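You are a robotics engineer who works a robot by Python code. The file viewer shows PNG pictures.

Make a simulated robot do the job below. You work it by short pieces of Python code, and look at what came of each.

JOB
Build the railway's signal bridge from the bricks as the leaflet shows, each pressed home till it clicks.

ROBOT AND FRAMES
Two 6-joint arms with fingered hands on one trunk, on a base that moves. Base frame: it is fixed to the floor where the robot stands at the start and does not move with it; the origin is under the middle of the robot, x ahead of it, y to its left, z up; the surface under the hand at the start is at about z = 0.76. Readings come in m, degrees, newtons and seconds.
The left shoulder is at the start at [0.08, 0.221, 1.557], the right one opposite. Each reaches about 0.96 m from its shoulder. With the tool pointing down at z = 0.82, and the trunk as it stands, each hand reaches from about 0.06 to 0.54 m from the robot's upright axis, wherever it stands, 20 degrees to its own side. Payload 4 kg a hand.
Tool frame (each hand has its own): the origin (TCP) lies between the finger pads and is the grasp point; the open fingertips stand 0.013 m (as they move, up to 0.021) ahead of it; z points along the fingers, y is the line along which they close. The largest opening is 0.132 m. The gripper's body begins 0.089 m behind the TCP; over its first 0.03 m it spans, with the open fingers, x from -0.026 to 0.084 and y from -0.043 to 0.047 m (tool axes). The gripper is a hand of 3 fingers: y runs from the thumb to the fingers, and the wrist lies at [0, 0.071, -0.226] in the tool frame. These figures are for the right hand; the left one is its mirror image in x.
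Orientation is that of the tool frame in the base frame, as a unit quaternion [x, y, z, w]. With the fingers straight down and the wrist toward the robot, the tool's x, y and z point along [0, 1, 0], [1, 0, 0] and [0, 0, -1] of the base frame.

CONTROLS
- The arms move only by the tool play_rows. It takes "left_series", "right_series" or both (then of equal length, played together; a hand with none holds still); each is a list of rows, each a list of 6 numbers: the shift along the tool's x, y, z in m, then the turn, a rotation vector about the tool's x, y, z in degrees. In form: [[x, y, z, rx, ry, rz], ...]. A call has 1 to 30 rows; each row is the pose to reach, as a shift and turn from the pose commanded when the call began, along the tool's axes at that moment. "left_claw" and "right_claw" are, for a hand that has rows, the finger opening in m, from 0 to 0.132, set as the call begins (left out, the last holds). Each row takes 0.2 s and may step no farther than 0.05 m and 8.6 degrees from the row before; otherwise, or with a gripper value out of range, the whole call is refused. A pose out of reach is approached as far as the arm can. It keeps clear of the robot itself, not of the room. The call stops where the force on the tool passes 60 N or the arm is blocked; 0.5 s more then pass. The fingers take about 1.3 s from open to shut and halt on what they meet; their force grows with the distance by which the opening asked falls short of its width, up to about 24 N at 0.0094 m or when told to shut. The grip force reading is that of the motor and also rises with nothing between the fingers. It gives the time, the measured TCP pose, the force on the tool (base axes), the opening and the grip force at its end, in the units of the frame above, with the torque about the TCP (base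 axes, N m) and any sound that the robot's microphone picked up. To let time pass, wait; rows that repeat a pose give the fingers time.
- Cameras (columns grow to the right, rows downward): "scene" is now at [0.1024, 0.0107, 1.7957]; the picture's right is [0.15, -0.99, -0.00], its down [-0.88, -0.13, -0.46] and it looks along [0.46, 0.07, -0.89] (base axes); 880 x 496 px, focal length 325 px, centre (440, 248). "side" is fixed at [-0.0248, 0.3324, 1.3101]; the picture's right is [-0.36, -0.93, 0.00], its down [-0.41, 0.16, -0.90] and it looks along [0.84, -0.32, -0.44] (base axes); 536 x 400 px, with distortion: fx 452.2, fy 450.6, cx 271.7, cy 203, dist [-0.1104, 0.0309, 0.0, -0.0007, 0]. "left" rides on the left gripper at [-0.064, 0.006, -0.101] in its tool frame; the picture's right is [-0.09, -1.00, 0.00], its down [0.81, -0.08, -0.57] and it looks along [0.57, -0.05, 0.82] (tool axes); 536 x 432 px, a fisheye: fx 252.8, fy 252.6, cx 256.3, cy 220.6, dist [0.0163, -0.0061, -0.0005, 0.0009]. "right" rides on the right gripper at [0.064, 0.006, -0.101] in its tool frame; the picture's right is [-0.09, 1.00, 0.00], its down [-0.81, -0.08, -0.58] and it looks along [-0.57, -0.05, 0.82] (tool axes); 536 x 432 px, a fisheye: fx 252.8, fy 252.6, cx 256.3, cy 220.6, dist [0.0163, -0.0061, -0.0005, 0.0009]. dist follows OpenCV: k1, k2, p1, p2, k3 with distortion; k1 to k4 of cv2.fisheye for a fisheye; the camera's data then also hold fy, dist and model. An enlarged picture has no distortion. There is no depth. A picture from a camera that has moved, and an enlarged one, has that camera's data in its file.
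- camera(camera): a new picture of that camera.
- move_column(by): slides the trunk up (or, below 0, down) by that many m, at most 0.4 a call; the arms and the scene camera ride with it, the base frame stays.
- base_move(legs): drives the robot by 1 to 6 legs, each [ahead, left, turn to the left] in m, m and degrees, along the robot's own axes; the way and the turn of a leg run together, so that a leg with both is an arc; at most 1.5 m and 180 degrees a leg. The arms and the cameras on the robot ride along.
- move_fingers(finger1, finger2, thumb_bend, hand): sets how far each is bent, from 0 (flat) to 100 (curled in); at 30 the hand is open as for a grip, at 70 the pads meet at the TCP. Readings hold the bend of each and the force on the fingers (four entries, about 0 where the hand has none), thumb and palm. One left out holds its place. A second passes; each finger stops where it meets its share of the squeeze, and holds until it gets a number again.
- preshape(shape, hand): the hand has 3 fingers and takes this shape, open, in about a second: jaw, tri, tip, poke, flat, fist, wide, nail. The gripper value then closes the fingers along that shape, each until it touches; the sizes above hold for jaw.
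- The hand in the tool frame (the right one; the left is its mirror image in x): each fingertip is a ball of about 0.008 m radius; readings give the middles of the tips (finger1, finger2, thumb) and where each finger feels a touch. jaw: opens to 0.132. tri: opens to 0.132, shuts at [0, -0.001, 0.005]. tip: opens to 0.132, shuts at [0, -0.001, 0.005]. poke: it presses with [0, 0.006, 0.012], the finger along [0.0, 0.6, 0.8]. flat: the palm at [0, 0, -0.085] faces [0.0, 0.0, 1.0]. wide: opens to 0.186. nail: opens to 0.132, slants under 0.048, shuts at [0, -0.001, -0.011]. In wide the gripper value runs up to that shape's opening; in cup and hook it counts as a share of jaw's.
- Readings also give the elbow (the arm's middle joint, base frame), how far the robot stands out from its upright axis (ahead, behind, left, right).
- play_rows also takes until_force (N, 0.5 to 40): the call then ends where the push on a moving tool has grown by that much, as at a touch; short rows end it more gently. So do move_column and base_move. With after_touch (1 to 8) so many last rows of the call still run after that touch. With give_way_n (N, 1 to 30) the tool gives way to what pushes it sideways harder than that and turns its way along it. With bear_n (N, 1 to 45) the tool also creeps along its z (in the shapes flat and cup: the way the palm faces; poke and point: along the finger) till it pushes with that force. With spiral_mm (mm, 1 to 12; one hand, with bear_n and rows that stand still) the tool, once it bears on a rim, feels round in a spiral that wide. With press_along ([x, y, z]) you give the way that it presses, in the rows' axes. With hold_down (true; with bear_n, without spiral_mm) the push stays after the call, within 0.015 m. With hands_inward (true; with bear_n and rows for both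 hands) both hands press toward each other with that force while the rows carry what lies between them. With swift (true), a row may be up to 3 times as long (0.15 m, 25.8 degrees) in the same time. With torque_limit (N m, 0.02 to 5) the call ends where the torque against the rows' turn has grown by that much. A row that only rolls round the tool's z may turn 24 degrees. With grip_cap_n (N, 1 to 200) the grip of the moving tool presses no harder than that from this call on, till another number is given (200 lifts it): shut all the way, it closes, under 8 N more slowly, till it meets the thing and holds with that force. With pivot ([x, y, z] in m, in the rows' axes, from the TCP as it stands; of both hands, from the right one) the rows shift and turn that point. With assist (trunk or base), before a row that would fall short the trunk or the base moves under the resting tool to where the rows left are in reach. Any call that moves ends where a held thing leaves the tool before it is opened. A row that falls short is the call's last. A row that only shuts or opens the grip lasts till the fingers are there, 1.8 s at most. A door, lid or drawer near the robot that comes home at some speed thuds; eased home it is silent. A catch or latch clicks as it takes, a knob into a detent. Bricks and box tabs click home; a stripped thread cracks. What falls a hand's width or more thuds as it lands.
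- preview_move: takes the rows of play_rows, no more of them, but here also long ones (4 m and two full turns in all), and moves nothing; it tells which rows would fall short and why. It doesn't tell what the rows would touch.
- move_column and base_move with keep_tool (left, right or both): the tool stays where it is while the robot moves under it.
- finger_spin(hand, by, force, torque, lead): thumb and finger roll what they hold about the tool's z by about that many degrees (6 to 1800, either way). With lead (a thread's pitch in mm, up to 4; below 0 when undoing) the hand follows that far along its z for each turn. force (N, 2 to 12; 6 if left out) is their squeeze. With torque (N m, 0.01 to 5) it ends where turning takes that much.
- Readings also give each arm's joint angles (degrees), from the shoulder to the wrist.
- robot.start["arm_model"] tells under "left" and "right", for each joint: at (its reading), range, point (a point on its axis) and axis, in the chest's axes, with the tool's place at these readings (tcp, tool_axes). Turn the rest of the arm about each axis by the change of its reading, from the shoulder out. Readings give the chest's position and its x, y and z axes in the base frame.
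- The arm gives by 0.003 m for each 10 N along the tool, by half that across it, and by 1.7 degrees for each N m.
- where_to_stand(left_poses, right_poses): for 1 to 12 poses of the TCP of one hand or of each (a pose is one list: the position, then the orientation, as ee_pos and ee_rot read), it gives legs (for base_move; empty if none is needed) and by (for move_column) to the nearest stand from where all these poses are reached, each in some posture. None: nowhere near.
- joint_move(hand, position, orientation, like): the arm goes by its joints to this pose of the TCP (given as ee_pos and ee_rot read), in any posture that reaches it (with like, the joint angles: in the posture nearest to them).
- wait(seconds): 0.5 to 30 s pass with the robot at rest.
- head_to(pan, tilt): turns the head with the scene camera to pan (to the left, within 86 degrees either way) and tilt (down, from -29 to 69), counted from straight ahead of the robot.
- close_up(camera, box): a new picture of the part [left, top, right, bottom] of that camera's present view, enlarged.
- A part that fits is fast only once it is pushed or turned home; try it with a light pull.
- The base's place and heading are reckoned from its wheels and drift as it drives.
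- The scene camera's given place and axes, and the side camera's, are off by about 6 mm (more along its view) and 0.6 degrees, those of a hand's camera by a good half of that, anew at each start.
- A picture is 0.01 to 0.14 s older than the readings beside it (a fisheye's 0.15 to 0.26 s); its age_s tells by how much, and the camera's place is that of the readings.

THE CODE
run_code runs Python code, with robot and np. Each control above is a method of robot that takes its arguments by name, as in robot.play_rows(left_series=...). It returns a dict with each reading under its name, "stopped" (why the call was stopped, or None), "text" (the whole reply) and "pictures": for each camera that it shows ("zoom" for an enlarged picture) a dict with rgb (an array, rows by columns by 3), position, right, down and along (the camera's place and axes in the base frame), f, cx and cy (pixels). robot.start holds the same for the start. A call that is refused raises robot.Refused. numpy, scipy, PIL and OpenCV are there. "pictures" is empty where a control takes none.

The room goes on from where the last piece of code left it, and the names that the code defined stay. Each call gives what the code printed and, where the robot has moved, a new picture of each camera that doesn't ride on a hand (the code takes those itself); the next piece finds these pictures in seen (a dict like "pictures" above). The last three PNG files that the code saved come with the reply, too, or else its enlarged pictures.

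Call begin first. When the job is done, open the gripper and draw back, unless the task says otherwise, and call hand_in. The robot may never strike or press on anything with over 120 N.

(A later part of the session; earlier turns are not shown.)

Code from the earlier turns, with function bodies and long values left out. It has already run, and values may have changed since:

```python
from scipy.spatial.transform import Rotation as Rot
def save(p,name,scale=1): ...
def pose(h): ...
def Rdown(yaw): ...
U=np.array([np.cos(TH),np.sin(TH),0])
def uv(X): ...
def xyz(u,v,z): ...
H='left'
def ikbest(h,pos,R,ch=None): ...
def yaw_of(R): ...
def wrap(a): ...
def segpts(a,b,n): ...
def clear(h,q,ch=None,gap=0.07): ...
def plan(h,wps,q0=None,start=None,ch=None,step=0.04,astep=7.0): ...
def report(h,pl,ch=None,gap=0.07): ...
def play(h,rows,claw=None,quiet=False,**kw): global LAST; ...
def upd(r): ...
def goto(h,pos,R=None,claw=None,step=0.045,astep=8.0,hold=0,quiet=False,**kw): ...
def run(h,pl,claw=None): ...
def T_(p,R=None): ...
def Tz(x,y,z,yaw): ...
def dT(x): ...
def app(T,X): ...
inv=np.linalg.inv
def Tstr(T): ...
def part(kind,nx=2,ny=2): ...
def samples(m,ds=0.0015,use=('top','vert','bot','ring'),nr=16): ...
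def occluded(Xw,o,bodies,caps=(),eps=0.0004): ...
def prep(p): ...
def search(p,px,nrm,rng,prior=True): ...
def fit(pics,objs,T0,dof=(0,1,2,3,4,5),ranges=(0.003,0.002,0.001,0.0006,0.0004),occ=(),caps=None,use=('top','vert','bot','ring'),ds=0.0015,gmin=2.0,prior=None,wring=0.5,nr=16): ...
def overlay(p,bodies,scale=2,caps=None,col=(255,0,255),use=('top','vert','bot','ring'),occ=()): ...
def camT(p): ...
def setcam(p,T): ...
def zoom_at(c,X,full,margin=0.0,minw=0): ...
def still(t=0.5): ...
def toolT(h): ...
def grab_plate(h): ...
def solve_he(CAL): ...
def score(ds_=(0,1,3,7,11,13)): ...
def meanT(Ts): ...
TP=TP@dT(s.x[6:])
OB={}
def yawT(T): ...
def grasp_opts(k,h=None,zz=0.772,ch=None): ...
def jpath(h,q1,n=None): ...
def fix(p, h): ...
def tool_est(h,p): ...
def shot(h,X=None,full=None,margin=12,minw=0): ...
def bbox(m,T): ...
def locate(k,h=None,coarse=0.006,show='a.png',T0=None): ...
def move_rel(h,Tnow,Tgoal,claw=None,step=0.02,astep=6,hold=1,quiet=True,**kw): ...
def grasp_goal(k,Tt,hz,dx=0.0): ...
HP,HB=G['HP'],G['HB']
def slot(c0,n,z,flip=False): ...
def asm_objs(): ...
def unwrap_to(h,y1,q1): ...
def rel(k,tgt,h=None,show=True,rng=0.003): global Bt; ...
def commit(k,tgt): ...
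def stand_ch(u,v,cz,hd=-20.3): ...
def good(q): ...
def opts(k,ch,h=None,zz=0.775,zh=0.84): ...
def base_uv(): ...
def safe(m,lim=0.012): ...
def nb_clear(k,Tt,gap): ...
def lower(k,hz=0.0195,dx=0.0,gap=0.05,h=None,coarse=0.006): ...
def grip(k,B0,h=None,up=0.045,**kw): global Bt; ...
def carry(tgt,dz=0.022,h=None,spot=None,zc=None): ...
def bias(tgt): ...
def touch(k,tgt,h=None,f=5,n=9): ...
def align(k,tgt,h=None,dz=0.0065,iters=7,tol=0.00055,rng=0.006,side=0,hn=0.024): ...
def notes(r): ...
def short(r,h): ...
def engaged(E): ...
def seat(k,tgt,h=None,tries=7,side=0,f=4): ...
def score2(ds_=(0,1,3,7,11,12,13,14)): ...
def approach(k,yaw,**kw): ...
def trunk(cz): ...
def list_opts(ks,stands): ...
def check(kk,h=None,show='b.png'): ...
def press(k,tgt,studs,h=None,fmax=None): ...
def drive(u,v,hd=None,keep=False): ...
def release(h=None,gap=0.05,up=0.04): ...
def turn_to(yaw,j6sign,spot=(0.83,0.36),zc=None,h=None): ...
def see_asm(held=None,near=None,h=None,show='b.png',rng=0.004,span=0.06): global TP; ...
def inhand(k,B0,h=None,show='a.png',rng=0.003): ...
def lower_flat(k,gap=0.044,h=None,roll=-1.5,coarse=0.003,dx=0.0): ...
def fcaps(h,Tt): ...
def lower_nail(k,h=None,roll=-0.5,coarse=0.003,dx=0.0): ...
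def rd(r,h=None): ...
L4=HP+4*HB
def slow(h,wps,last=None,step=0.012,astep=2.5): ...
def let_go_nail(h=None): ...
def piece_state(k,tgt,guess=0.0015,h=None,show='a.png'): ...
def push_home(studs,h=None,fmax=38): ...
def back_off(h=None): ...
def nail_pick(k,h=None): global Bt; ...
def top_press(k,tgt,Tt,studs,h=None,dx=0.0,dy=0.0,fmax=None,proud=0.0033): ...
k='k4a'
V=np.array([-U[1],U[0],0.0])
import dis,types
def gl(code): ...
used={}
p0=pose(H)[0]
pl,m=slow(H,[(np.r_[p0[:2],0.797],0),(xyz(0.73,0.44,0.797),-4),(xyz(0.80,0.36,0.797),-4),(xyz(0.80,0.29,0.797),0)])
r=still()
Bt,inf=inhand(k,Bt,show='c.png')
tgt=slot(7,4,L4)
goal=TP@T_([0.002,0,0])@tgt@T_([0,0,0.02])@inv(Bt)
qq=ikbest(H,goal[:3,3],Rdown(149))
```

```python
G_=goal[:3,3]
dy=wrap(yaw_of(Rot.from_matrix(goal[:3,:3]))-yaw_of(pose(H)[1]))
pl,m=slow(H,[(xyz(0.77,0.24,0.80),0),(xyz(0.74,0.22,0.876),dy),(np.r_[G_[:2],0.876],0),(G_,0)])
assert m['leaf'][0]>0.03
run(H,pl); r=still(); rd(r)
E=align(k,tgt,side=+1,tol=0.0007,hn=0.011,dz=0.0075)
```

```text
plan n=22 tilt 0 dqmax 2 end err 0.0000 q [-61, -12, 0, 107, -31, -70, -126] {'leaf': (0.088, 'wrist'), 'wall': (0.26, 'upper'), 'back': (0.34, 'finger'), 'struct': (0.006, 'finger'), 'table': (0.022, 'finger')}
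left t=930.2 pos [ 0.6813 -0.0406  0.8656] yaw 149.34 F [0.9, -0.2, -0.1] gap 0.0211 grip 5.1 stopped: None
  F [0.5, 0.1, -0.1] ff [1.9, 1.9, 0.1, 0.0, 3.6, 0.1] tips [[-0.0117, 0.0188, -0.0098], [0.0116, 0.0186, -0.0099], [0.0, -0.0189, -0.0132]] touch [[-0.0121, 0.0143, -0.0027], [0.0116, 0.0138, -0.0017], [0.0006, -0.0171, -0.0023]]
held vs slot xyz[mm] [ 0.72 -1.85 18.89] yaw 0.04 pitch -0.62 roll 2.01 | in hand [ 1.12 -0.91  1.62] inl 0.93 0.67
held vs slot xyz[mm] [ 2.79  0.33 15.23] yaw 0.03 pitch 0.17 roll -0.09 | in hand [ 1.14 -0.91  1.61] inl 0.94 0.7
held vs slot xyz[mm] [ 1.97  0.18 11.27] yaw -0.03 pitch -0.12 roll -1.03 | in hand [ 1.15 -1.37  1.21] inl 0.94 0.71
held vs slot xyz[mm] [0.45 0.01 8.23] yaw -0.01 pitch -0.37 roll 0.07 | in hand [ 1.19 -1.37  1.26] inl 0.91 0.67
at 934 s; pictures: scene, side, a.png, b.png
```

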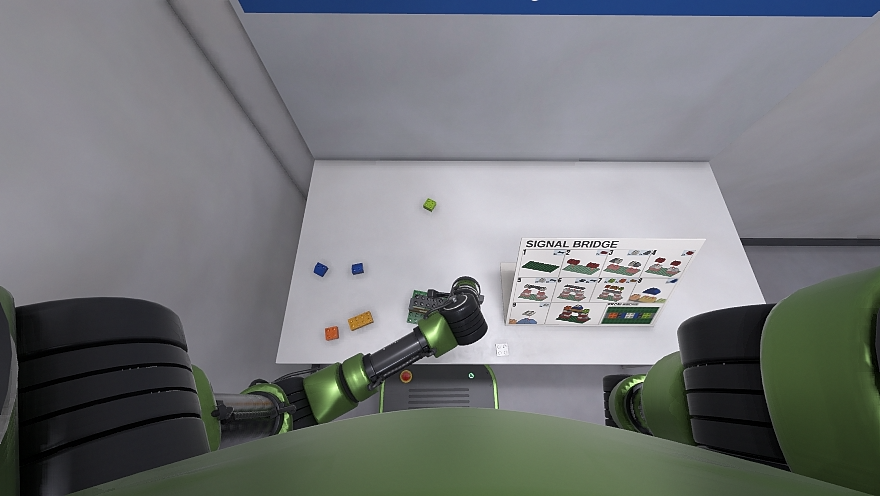

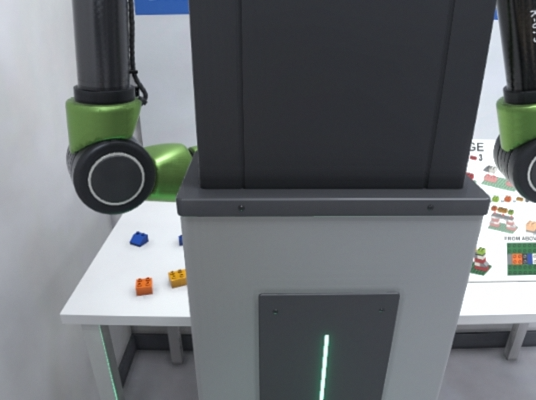

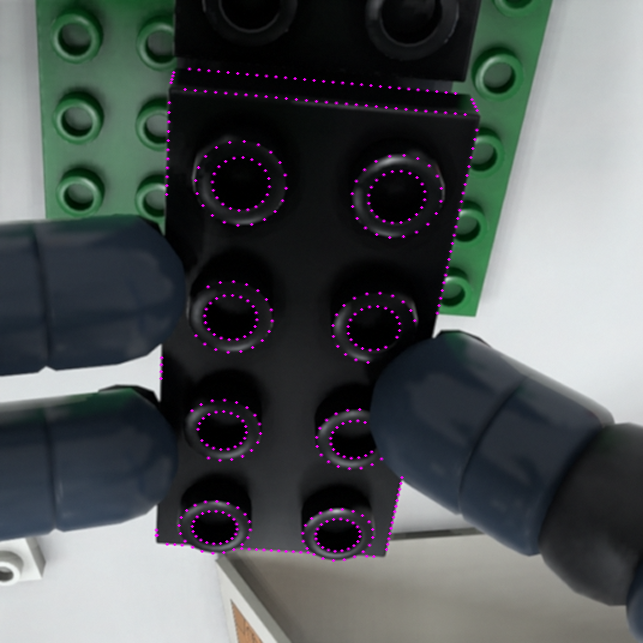

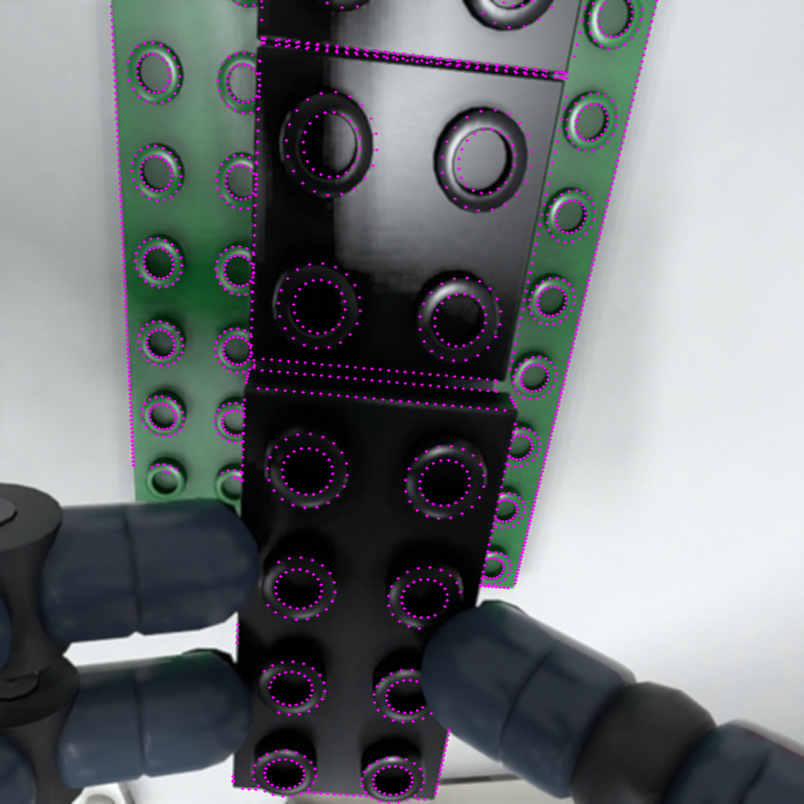

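```python
ok=seat(k,tgt,side=+1,f=3); print(ok); rd(still())
if ok:
    r=play(H,[[0,0,0.001*i,0,0,0] for i in range(1,5)],until_force=5); r=still(); rd(r)
    Tt,E,q=rel(k,tgt)
    if engaged(E):
        let_go_nail()
        Tt,E=piece_state(k,tgt,0.003)
```

```text
held vs slot xyz[mm] [0.42 0.01 8.25] yaw -0.02 pitch -0.38 roll 0.09 | in hand [ 1.18 -1.37  1.26] inl 0.93 0.67
left t=936.8 pos [ 0.6823 -0.0417  0.8486] yaw 149.33 F [1.3, 0.5, 1.6] gap 0.0224 grip 4.6 stopped: stopped in row 10 (force)
held vs slot xyz[mm] [ 0.64 -0.11  3.05] yaw -0.09 pitch -0.37 roll 0.01 | in hand [ 1.21 -1.59  0.98] inl 0.94 0.7
True
  F [0.2, -0.7, 1.7] ff [3.1, 2.0, 0.1, 0.0, 5.5, 0.1] tips [[-0.0121, 0.0183, -0.0104], [0.012, 0.0185, -0.0116], [0.0006, -0.0198, -0.0127]] touch [[-0.0112, 0.0144, -0.0031], [0.0122, 0.0137, -0.0025], [0.0007, -0.0171, -0.0029]]
left t=939.1 pos [ 0.6819 -0.0414  0.8483] yaw 149.33 F [-1.2, 0.0, 2.3] gap 0.0224 grip 4.8 stopped: stopped in row 4 (force)
  F [-1.1, -0.1, 1.4] ff [3.0, 1.9, 0.0, 0.1, 4.7, 0.1] tips [[-0.0118, 0.0177, -0.0105], [0.0116, 0.0185, -0.0111], [0.0006, -0.0198, -0.0127]] touch [[-0.0112, 0.0135, -0.0026], [0.0122, 0.0134, -0.0044], [0.0034, -0.0177, -0.0023]]
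held vs slot xyz[mm] [ 0.65 -0.08  2.91] yaw -0.09 pitch -0.38 roll -0.37 | in hand [ 1.22 -1.76  0.85] inl 0.94 0.7
piece k4a xyz[mm] [ 0.54 -0.28  2.76] yaw -0.12 pitch 0.02 roll -0.27 0.92 0.65
at 944 s; pictures: scene, side, b.png, a.png
```

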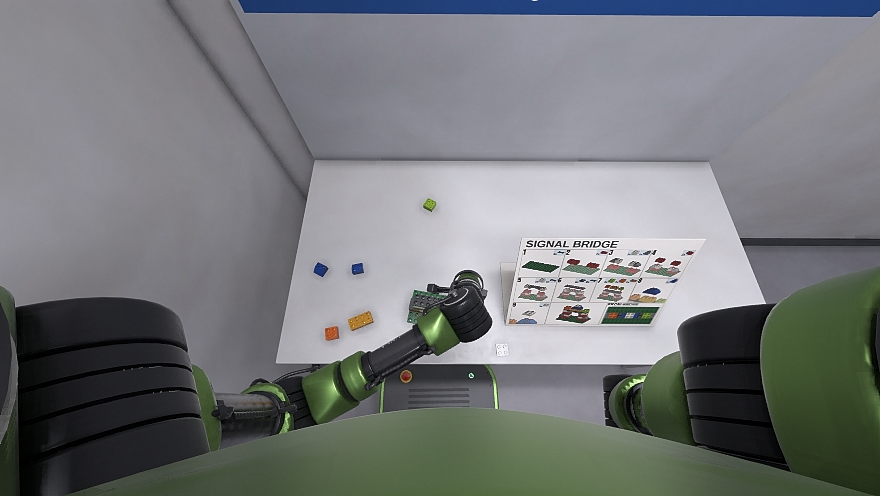

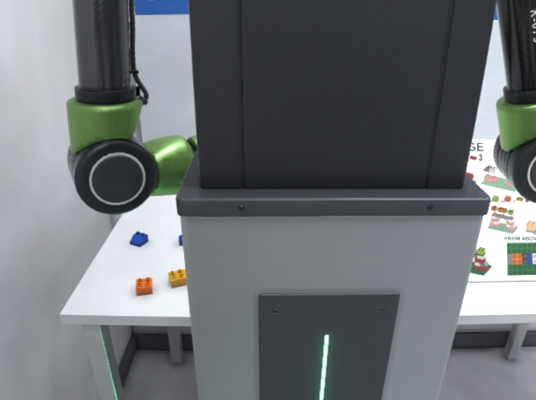

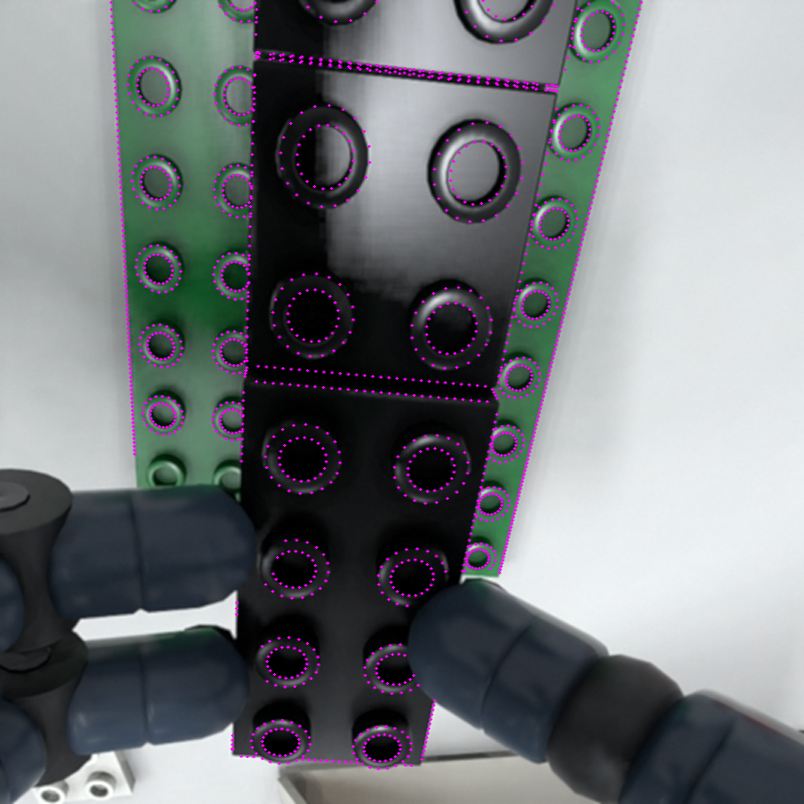

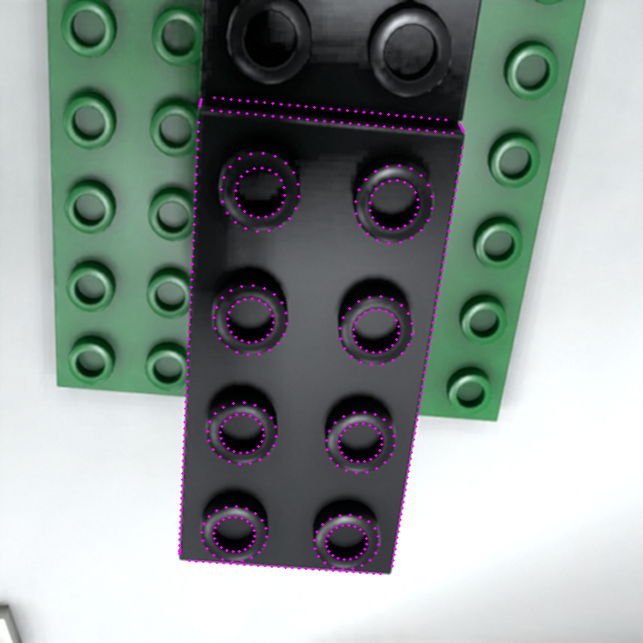

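```python
c=top_press(k,tgt,Tt,8)
Tt,E=piece_state(k,tgt,0)
```

```text
tool over slot [ 1.3 -0.6 30.5] 0.68
left t=957.3 pos [ 0.6845 -0.0437  0.8668] yaw 148.92 F [-0.2, -1.1, 1.3] gap 0.0001 grip 24.1 stopped: stopped in row 11 (force)
  F [-0.7, -0.5, 0.8] ff [0.0, 0.1, 0.0, 0.0, 0.1, 0.1] tips [[-0.0118, 0.0022, 0.0025], [0.0112, 0.0024, 0.0036], [0.0, 0.0001, 0.0011]] touch None
[0.6843, -0.0436, 0.8668]
left t=960.4 pos [ 0.684  -0.0435  0.8663] yaw 148.82 F [-1.2, 2.7, 18.6] gap 0.0001 grip 14.0 stopped: None
  F [-1.2, 2.7, 18.6] ff [0.0, 0.0, 0.0, 0.0, 0.1, 0.1] tips [[-0.0118, 0.0022, 0.0025], [0.0112, 0.0024, 0.0036], [0.0, 0.0001, 0.0011]] touch None
left t=961.2 pos [ 0.684  -0.044   0.8658] yaw 148.92 F [1.0, 2.1, 22.2] gap 0.0001 grip 4.7 stopped: None
left t=962.0 pos [ 0.6841 -0.043   0.8632] yaw 148.92 F [1.6, 2.5, 22.5] gap 0.0001 grip 4.8 stopped: None
left t=963.2 pos [ 0.6841 -0.0431  0.8629] yaw 148.92 F [1.2, 3.6, 28.3] gap 0.0001 grip 11.2 stopped: None
   >> heard: click
  F [1.2, 3.6, 28.3] ff [0.0, 0.0, 0.0, 0.1, 0.0, 0.0] tips [[-0.0118, 0.0022, 0.0025], [0.0112, 0.0024, 0.0036], [0.0, 0.0001, 0.0011]] touch None
CLICK [-0.7, 4.7, 27.0] [0.6839, -0.0429, 0.8631]
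piece k4a xyz[mm] [ 0.51 -0.04 -0.34] yaw -0.11 pitch -0.03 roll 0.02 0.92 0.72
at 967 s; pictures: scene, side, a.png
```

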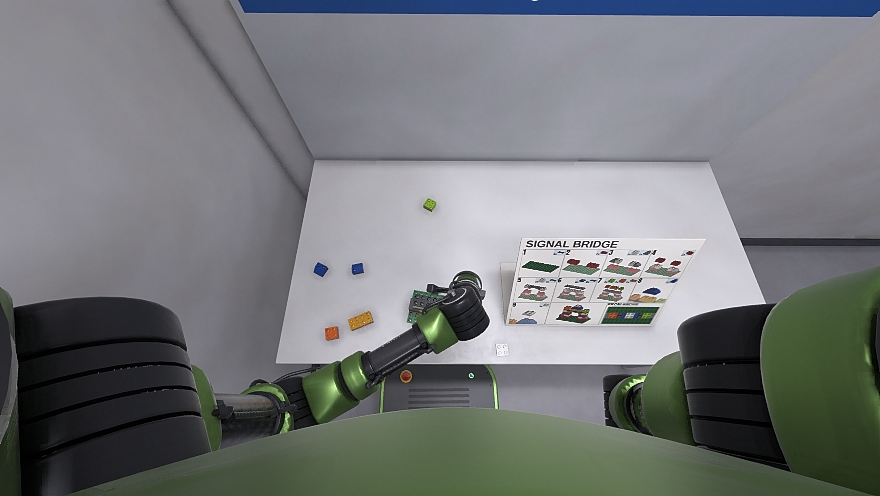

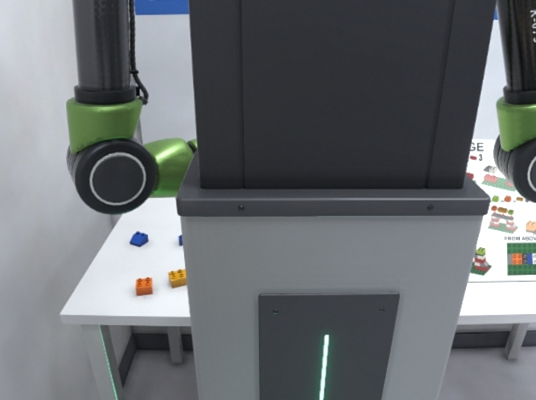

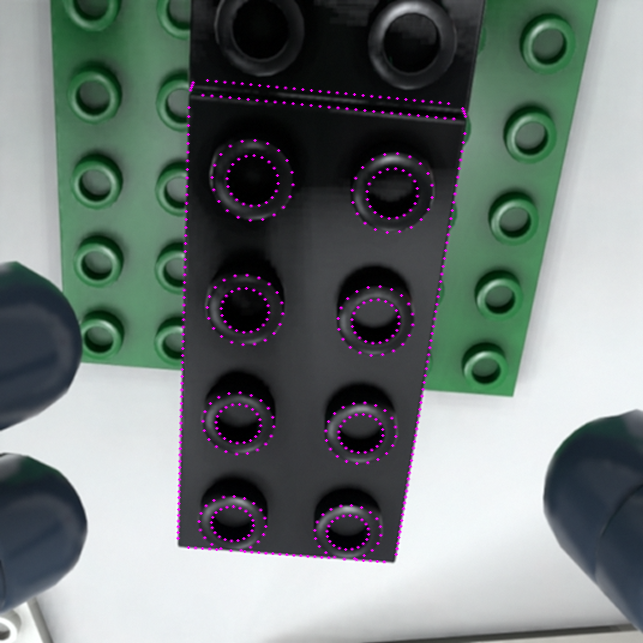

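```python
commit(k,tgt)
p0,R=pose(H)
pl=plan(H,[(np.r_[p0[:2],0.91],0),(xyz(0.72,0.33,0.91),0)]); m=report(H,pl,gap=0.05); assert safe(m); run(H,pl); still()
r=robot.close_up(camera='scene',box=[500,232,710,332]); save(r['pictures']['zoom']['rgb'],'a.png')
r=robot.close_up(camera='scene',box=[575,272,685,330]); save(r['pictures']['zoom']['rgb'],'b.png')
r=robot.close_up(camera='scene',box=[502,272,612,330]); save(r['pictures']['zoom']['rgb'],'c.png')
```

```text
plan n=5 tilt 0 dqmax 8 end err 0.0000 q [-33, -18, 0, 120, -15, -64, -157] {'leaf': (0.112, 'finger'), 'wall': (0.247, 'upper'), 'back': (0.415, 'finger'), 'struct': (0.04, 'finger'), 'table': (0.135, 'finger')}
left t=968.6 pos [0.7877 0.048  0.9069] yaw 148.82 F [0.8, -0.2, -0.4] gap 0.0496 grip 0.1 stopped: None
at 969 s; pictures: scene, side, a.png, b.png, c.png
```

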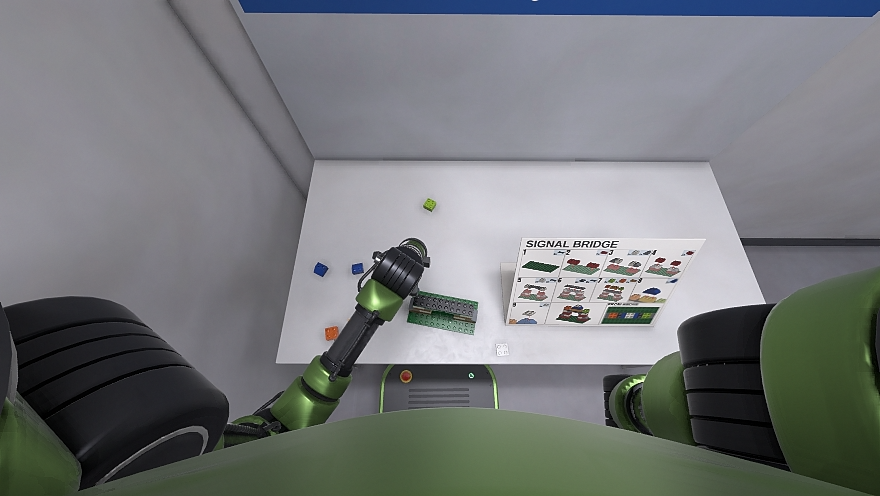

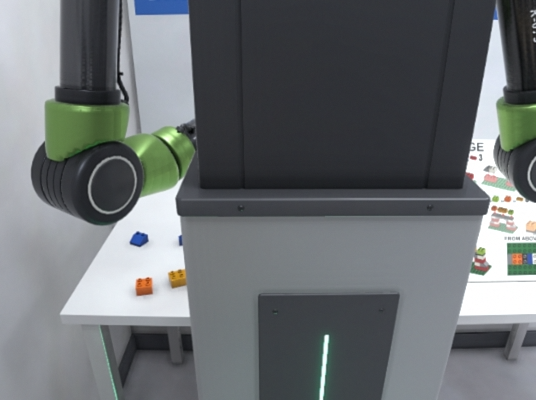

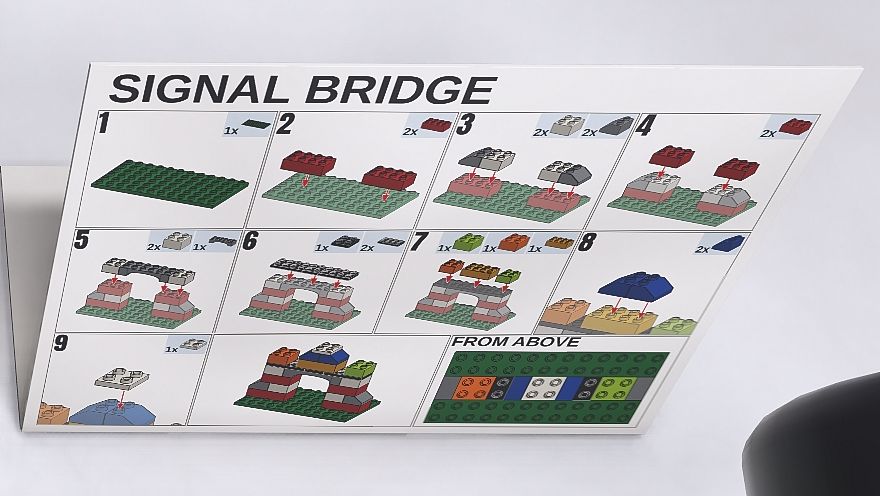

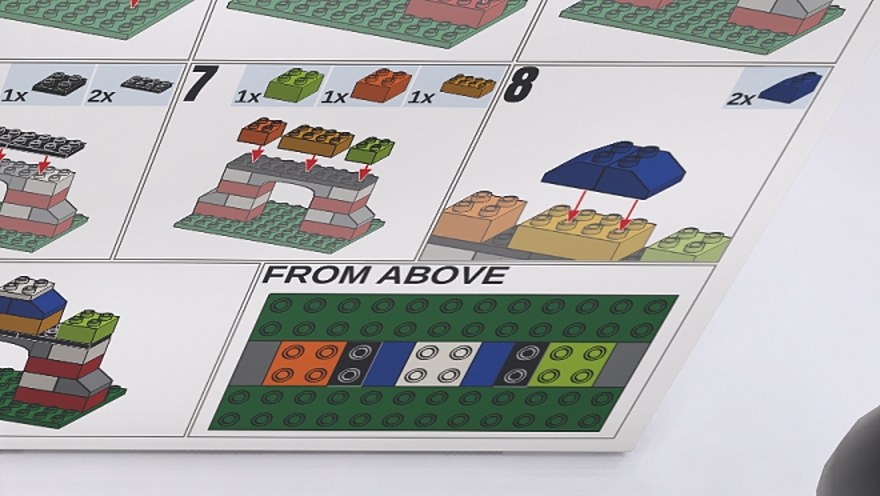

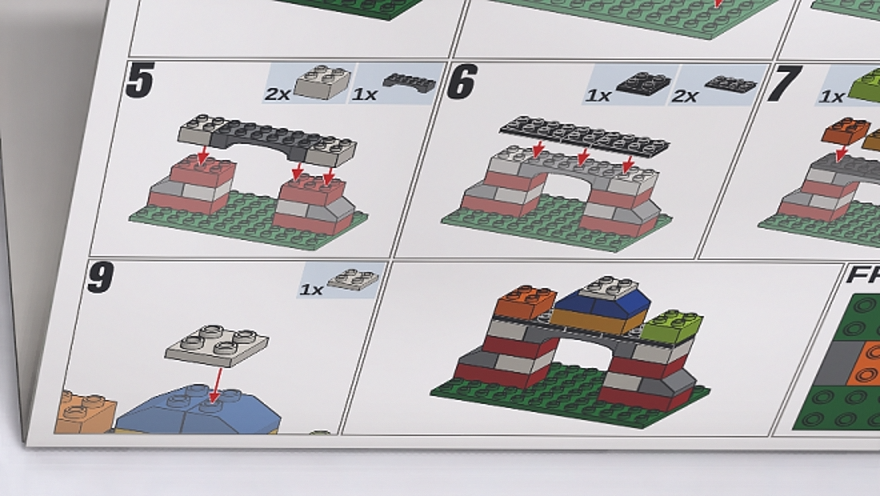

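```python
list_opts(['yellow','orange','lime','bsa','bsb'],[(0.357,0.26,1.47),(0.27,0.30,1.47),(0.27,0.36,1.47),(0.22,0.30,1.47),(0.22,0.36,1.47),(0.27,0.30,1.52),(0.30,0.33,1.55)])
```

```text
stand 0.36 0.26 1.470
    bsa ['y-137L j6 -116 p-58 e86 m0.172']
    bsb ['y81L j6 81 p-85 e82 m0.208', 'y-99R j6 -70 p-94 e79 m0.282']
stand 0.27 0.30 1.470
    yellow ['y-177 j6 -126 p-50 e99 m0.227']
    orange ['y82 j6 75 p-89 e96 m0.160', 'y-98 j6 -69 p-94 e94 m0.234']
    bsa ['y-137L j6 -108 p-62 e72 m0.172']
    bsb ['y81L j6 85 p-78 e67 m0.208', 'y-99R j6 -64 p-92 e58 m0.253']
stand 0.27 0.36 1.470
    yellow ['y-177 j6 -113 p-58 e97 m0.156']
    orange ['y82 j6 84 p-81 e98 m0.160']
    bsa ['y-137L j6 -101 p-67 e72 m0.172']
    bsb ['y81L j6 92 p-73 e67 m0.193', 'y-99R j6 -57 p-95 e54 m0.193']
stand 0.22 0.30 1.470
    yellow ['y-177 j6 -130 p-50 e94 m0.241']
    orange ['y82 j6 78 p-88 e90 m0.160', 'y-98 j6 -70 p-94 e88 m0.234']
    bsa ['y-137L j6 -105 p-60 e60 m0.172']
    bsb ['y81L j6 83 p-74 e53 m0.208', 'y-99R j6 -61 p-86 e40 m0.253']
stand 0.22 0.36 1.470
    yellow ['y-177 j6 -118 p-57 e91 m0.179']
    orange ['y82 j6 86 p-80 e92 m0.160', 'y172 j6 -147 p-43 e98 m0.178']
    bsa ['y-137L j6 -99 p-64 e60 m0.172', 'y43R j6 46 p-91 e31 m0.103']
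    bsb ['y81L j6 89 p-70 e54 m0.193', 'y-99R j6 -54 p-87 e33 m0.193']
stand 0.27 0.30 1.520
    yellow ['y-177 j6 -119 p-43 e88 m0.232']
    orange ['y82 j6 69 p-83 e85 m0.160', 'y-98 j6 -63 p-88 e83 m0.234']
    bsa ['y-137L j6 -100 p-54 e58 m0.172']
    bsb ['y81L j6 78 p-70 e51 m0.208', 'y-99R j6 -56 p-82 e39 m0.253']
stand 0.30 0.33 1.550
    yellow ['y-177 j6 -104 p-45 e83 m0.188']
    orange ['y82 j6 68 p-76 e81 m0.160', 'y-98 j6 -54 p-87 e79 m0.211']
    bsa ['y-137L j6 -92 p-53 e56 m0.172']
    bsb ['y81L j6 77 p-64 e50 m0.208', 'y-99R j6 -50 p-80 e34 m0.223']
at 969 s; pictures: none, as the robot has not moved
```

```python
drive(0.27,0.30,keep=True)
k='yellow'
pl=approach(k,-177)
run(H,pl,claw=0.05); still()
B0=lower(k,hz=0.0185,coarse=0.008)
print(Tstr(B0))
```

```text
base [0.2712 0.2947] -19.7 None hand [0.7189 0.3251 0.9077]
plan n=8 tilt 0 dqmax 7 end err 0.0000 q [-15, -23, 0, 108, -29, -56, -132] {'leaf': (0.198, 'wrist'), 'wall': (0.228, 'upper'), 'back': (0.416, 'finger'), 'struct': (0.036, 'finger'), 'table': (0.047, 'finger')}
dyaw 35 safe True
left t=974.5 pos [0.7603 0.2347 0.819 ] yaw -176.60 F [0.2, 0.8, 0.7] gap 0.0496 grip 0.1 stopped: None
locate yellow xyz[mm] [760.82 230.46 761.84] yaw -87.26 pitch 0.00 roll 0.00 inl 0.53 rms 0.104 | in tool xyz[mm] [ 4.45 -0.84 58.27] yaw 0.66 pitch 0.32 roll 180.00
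Traceback (most recent call last):
  File "code130", line 6, in <module>
    B0=lower(k,hz=0.0185,coarse=0.008)
  File "code39", line 16, in lower
    if inf['inl']<0.6: raise RuntimeError('poor fit')
                       ^^^^^^^^^^^^^^^^^^^^^^^^^^^^^^
RuntimeError: poor fit
at 975 s; pictures: scene, side, a.png
```

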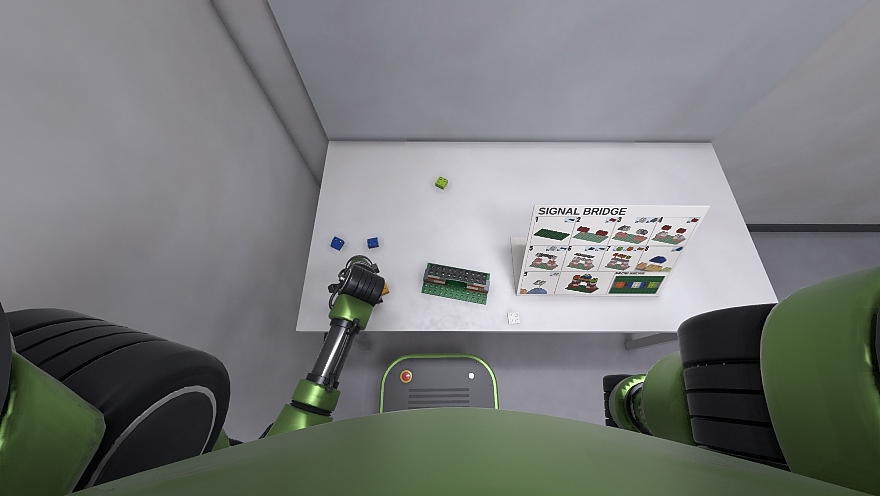

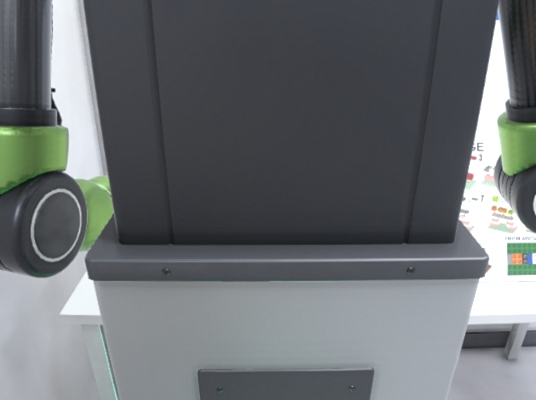

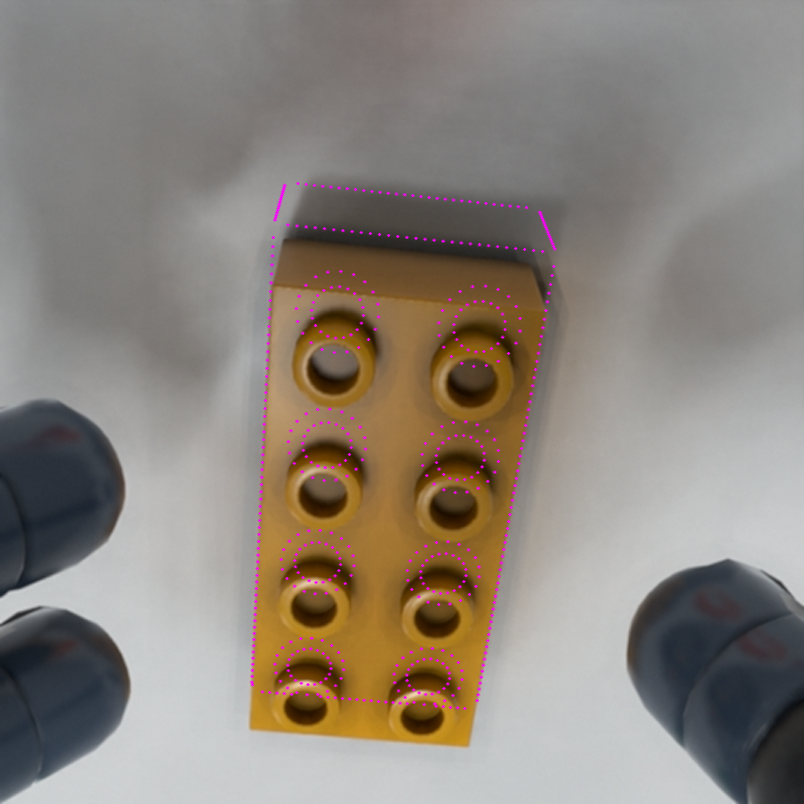

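```python
OB[k]=OB[k]@T_([0.0065,0,0])
B0=lower(k,hz=0.0185,coarse=0.005)
print(Tstr(B0))
```

```text
locate yellow xyz[mm] [761.17 223.75 761.98] yaw -87.33 pitch 0.00 roll 0.00 inl 0.98 rms 0.088 | in tool xyz[mm] [11.16 -0.79 58.09] yaw 0.74 pitch 0.32 roll 180.00
neighbour (0.0562, 'orange')
locate yellow xyz[mm] [760.99 225.24 762.47] yaw -87.45 pitch 0.00 roll 0.00 inl 0.97 rms 0.07 | in tool xyz[mm] [ 0.34 -0.67 37.87] yaw 0.03 pitch -0.22 roll -179.94
locate yellow xyz[mm] [760.79 225.62 762.15] yaw -87.41 pitch 0.00 roll 0.00 inl 0.98 rms 0.062 | in tool xyz[mm] [-1.17 -0.21 17.47] yaw 0.11 pitch -0.04 roll -179.93
locate yellow xyz[mm] [761.8  225.42 762.64] yaw -87.39 pitch 0.00 roll 0.00 inl 0.98 rms 0.062 | in tool xyz[mm] [ 0.21 -0.37 19.51] yaw 0.10 pitch -0.15 roll -179.97
locate yellow xyz[mm] [761.62 225.07 761.6 ] yaw -87.33 pitch 0.00 roll 0.00 inl 0.98 rms 0.059 | in tool xyz[mm] [-0.59 -0.93 18.54] yaw -0.40 pitch 0.42 roll 179.92
xyz[mm] [-0.59 -0.93 18.54] yaw -0.40 pitch 0.42 roll 179.92
at 981 s; pictures: scene, side, a.png, b.png
```

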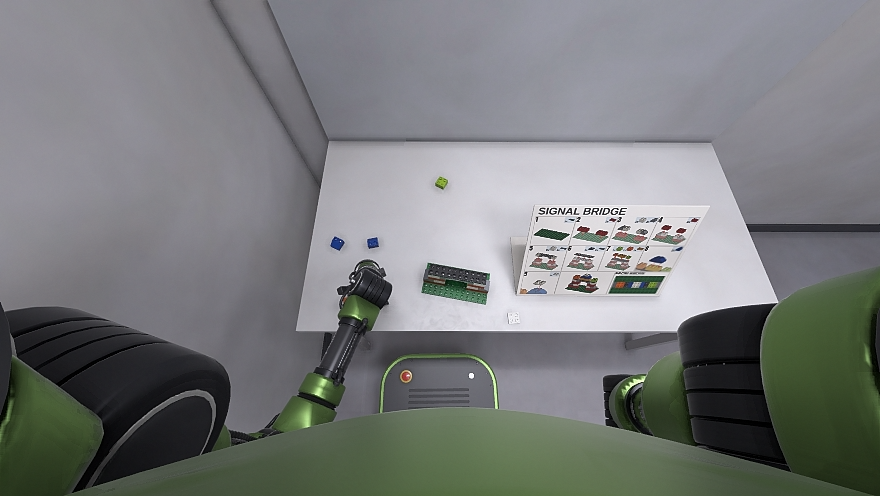

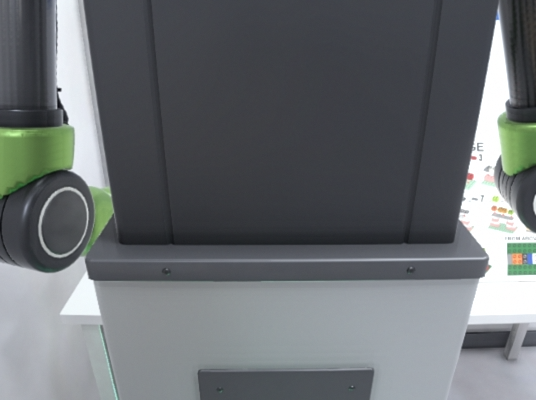

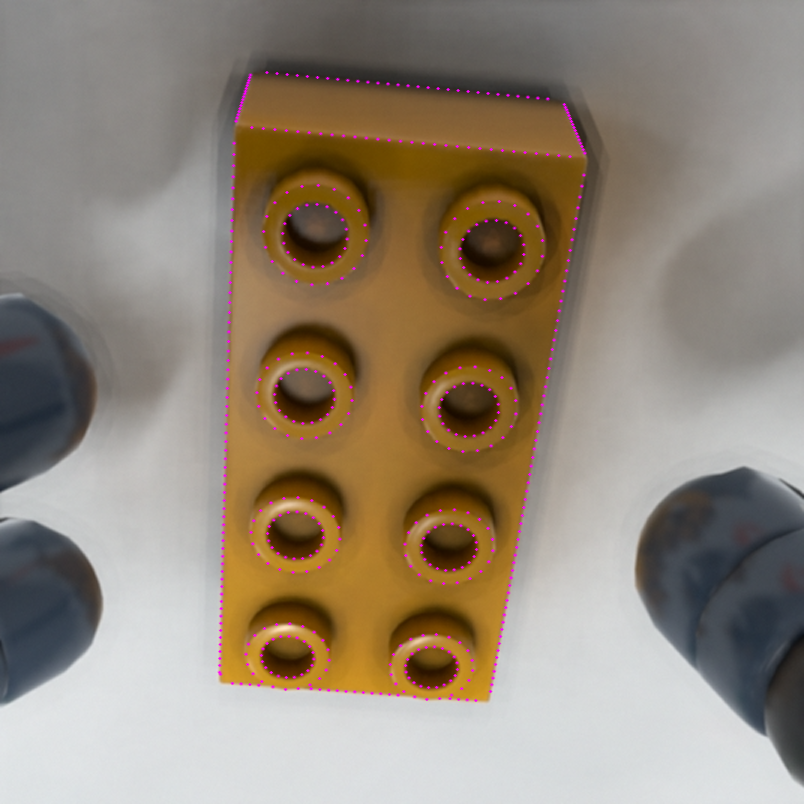

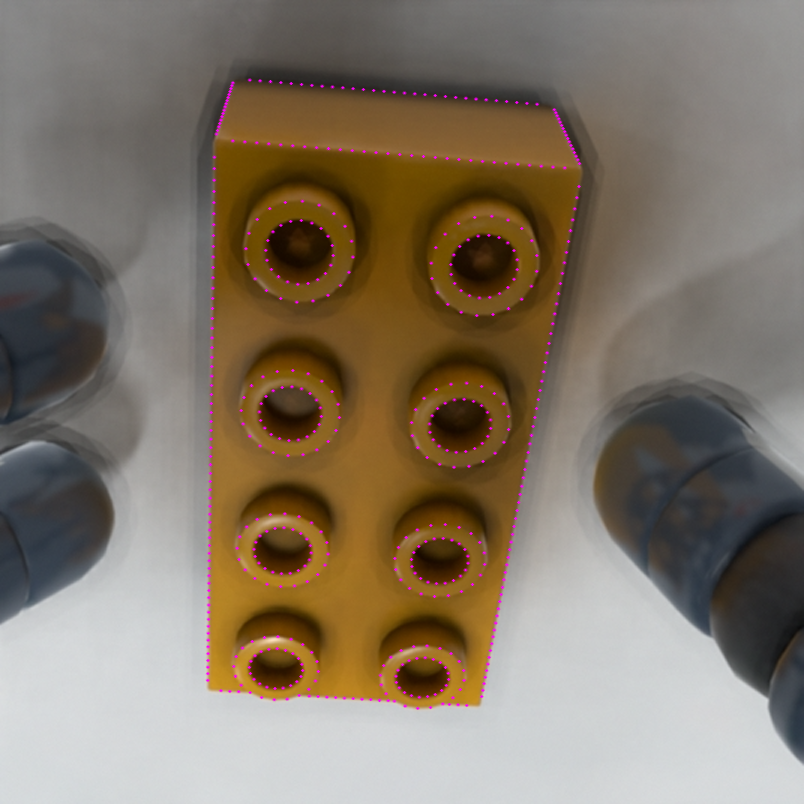

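```python
grip(k,B0,grip_cap_n=200)
tgt=slot(4,4,L4+HP)
pl=carry(tgt); run(H,pl); still()
E=align(k,tgt,tol=0.0007)
```

```text
left t=982.5 pos [0.7605 0.2248 0.7808] yaw -177.73 F [-0.4, 0.1, -0.3] gap 0.0278 grip 24.3 stopped: None
left t=983.7 pos [0.7594 0.2225 0.8267] yaw -177.73 F [0.0, 0.8, -1.0] gap 0.0278 grip 24.0 stopped: None
in hand xyz[mm] [-0.53  0.47 17.2 ] yaw -0.71 pitch 0.84 roll -177.31 inl 0.98 rms 0.066 sd [0.07 0.08 0.1  0.23 0.12 0.07]
plan n=9 tilt 0 dqmax 7 end err 0.0000 q [-47, -4, 0, 107, -23, -70, -144] {'leaf': (0.151, 'wrist'), 'wall': (0.219, 'upper'), 'back': (0.473, 'finger'), 'struct': (0.04, 'finger'), 'table': (0.08, 'finger')}
dyaw -34 safe True
left t=986.8 pos [ 0.7114 -0.0028  0.8909] yaw 147.92 F [0.3, -0.3, 0.7] gap 0.0278 grip 23.4 stopped: None
held vs slot xyz[mm] [-1.75  2.99 21.67] yaw 0.00 pitch -0.36 roll -0.02 | in hand [-0.44  0.36 17.26] inl 0.96 0.67
held vs slot xyz[mm] [ 0.26 -1.46  8.59] yaw -0.10 pitch -0.09 roll -0.99 | in hand [-0.52  0.01 17.29] inl 0.96 0.68
held vs slot xyz[mm] [0.88 0.06 7.09] yaw -0.12 pitch 0.27 roll -0.14 | in hand [-0.54  0.11 17.31] inl 0.95 0.65
at 990 s; pictures: scene, side, c.png, a.png, b.png
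```

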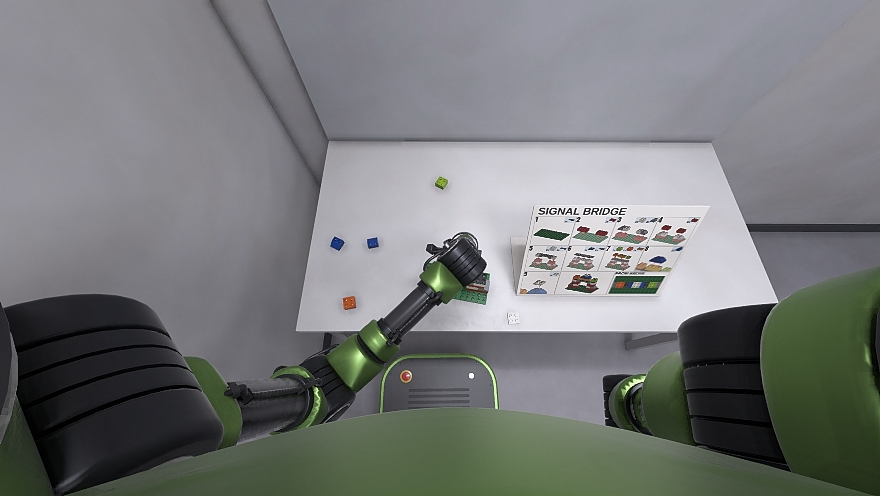

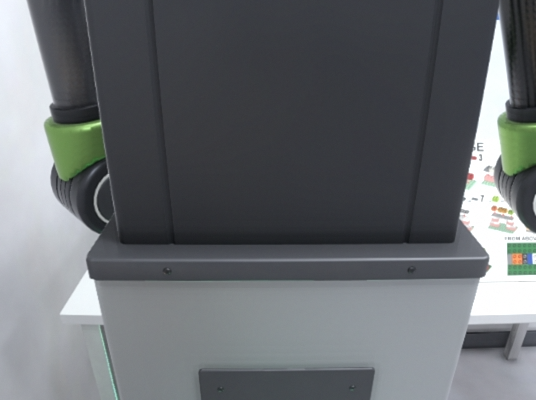

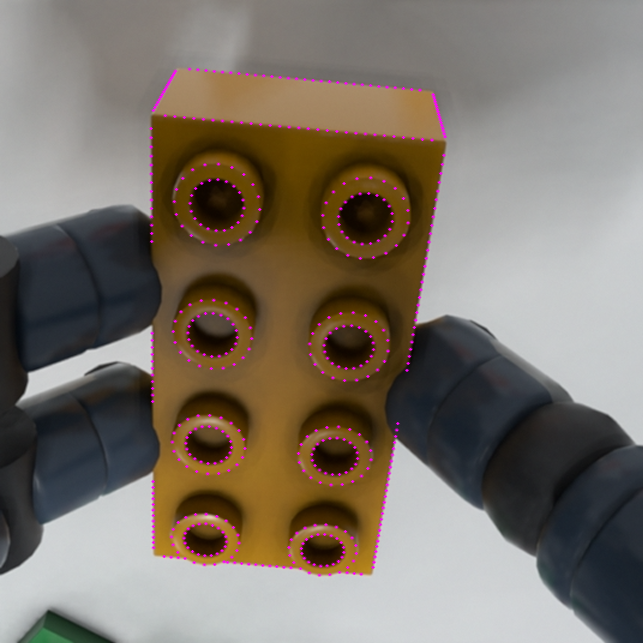

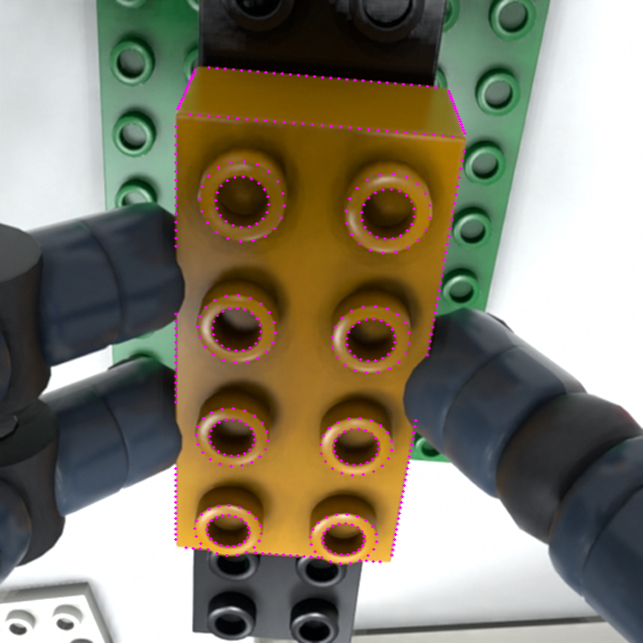

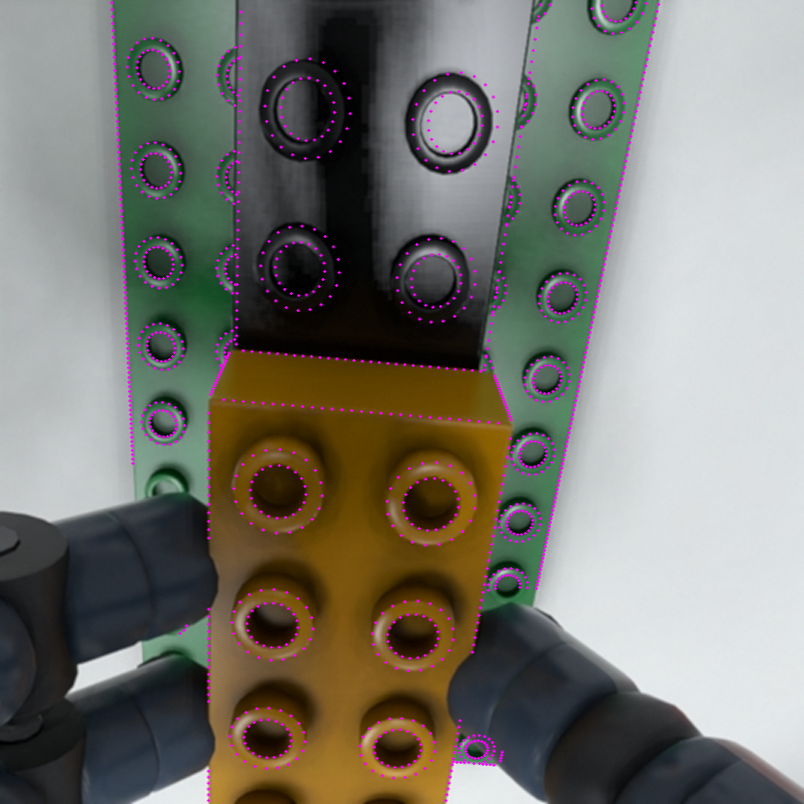

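```python
ok=seat(k,tgt); print(ok)
if ok:
    c,E=press(k,tgt,8,fmax=26)
```

```text
held vs slot xyz[mm] [0.84 0.12 7.15] yaw -0.09 pitch 0.26 roll -0.09 | in hand [-0.56  0.08 17.25] inl 0.96 0.66
left t=992.5 pos [ 0.7058 -0.0016  0.8713] yaw 147.91 F [0.1, 0.3, 1.0] gap 0.0281 grip 23.8 stopped: stopped in row 9 (force)
held vs slot xyz[mm] [ 0.59 -0.34  3.29] yaw 0.21 pitch 0.07 roll -0.17 | in hand [-0.51 -0.02 17.11] inl 0.95 0.69
True
left t=995.7 pos [ 0.7058 -0.0025  0.8696] yaw 148.01 F [0.6, 3.5, 17.3] gap 0.0289 grip 24.1 stopped: None
held vs slot xyz[mm] [ 0.45 -0.29  2.18] yaw 0.24 pitch 1.20 roll 0.07 | in hand [-0.99  0.7  15.57] inl 0.95 0.69
   F 16.6
left t=997.0 pos [ 0.7053 -0.0043  0.8677] yaw 148.06 F [2.3, 1.1, 20.2] gap 0.0294 grip 24.3 stopped: None
held vs slot xyz[mm] [ 0.44 -0.29  1.56] yaw 0.25 pitch 2.38 roll 0.63 | in hand [-1.22  0.64 15.34] inl 0.95 0.7
   F 19.7
left t=998.4 pos [ 0.7052 -0.0044  0.8676] yaw 148.06 F [3.1, 2.6, 20.4] gap 0.0294 grip 24.3 stopped: None
held vs slot xyz[mm] [ 0.44 -0.29  1.54] yaw 0.24 pitch 2.32 roll 0.47 | in hand [-1.26  0.68 15.2 ] inl 0.94 0.7
   F 21.7
left t=999.6 pos [ 0.7069 -0.0033  0.8662] yaw 148.06 F [2.5, 3.8, 24.3] gap 0.0294 grip 23.7 stopped: None
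   >> heard: click
CLICK [2.0, 4.0, 24.6]
held vs slot xyz[mm] [ 0.64 -0.38 -0.09] yaw 0.22 pitch -0.18 roll 0.09 | in hand [-0.8   0.87 14.65] inl 0.95 0.68
at 1000 s; pictures: scene, side, a.png, b.png
```

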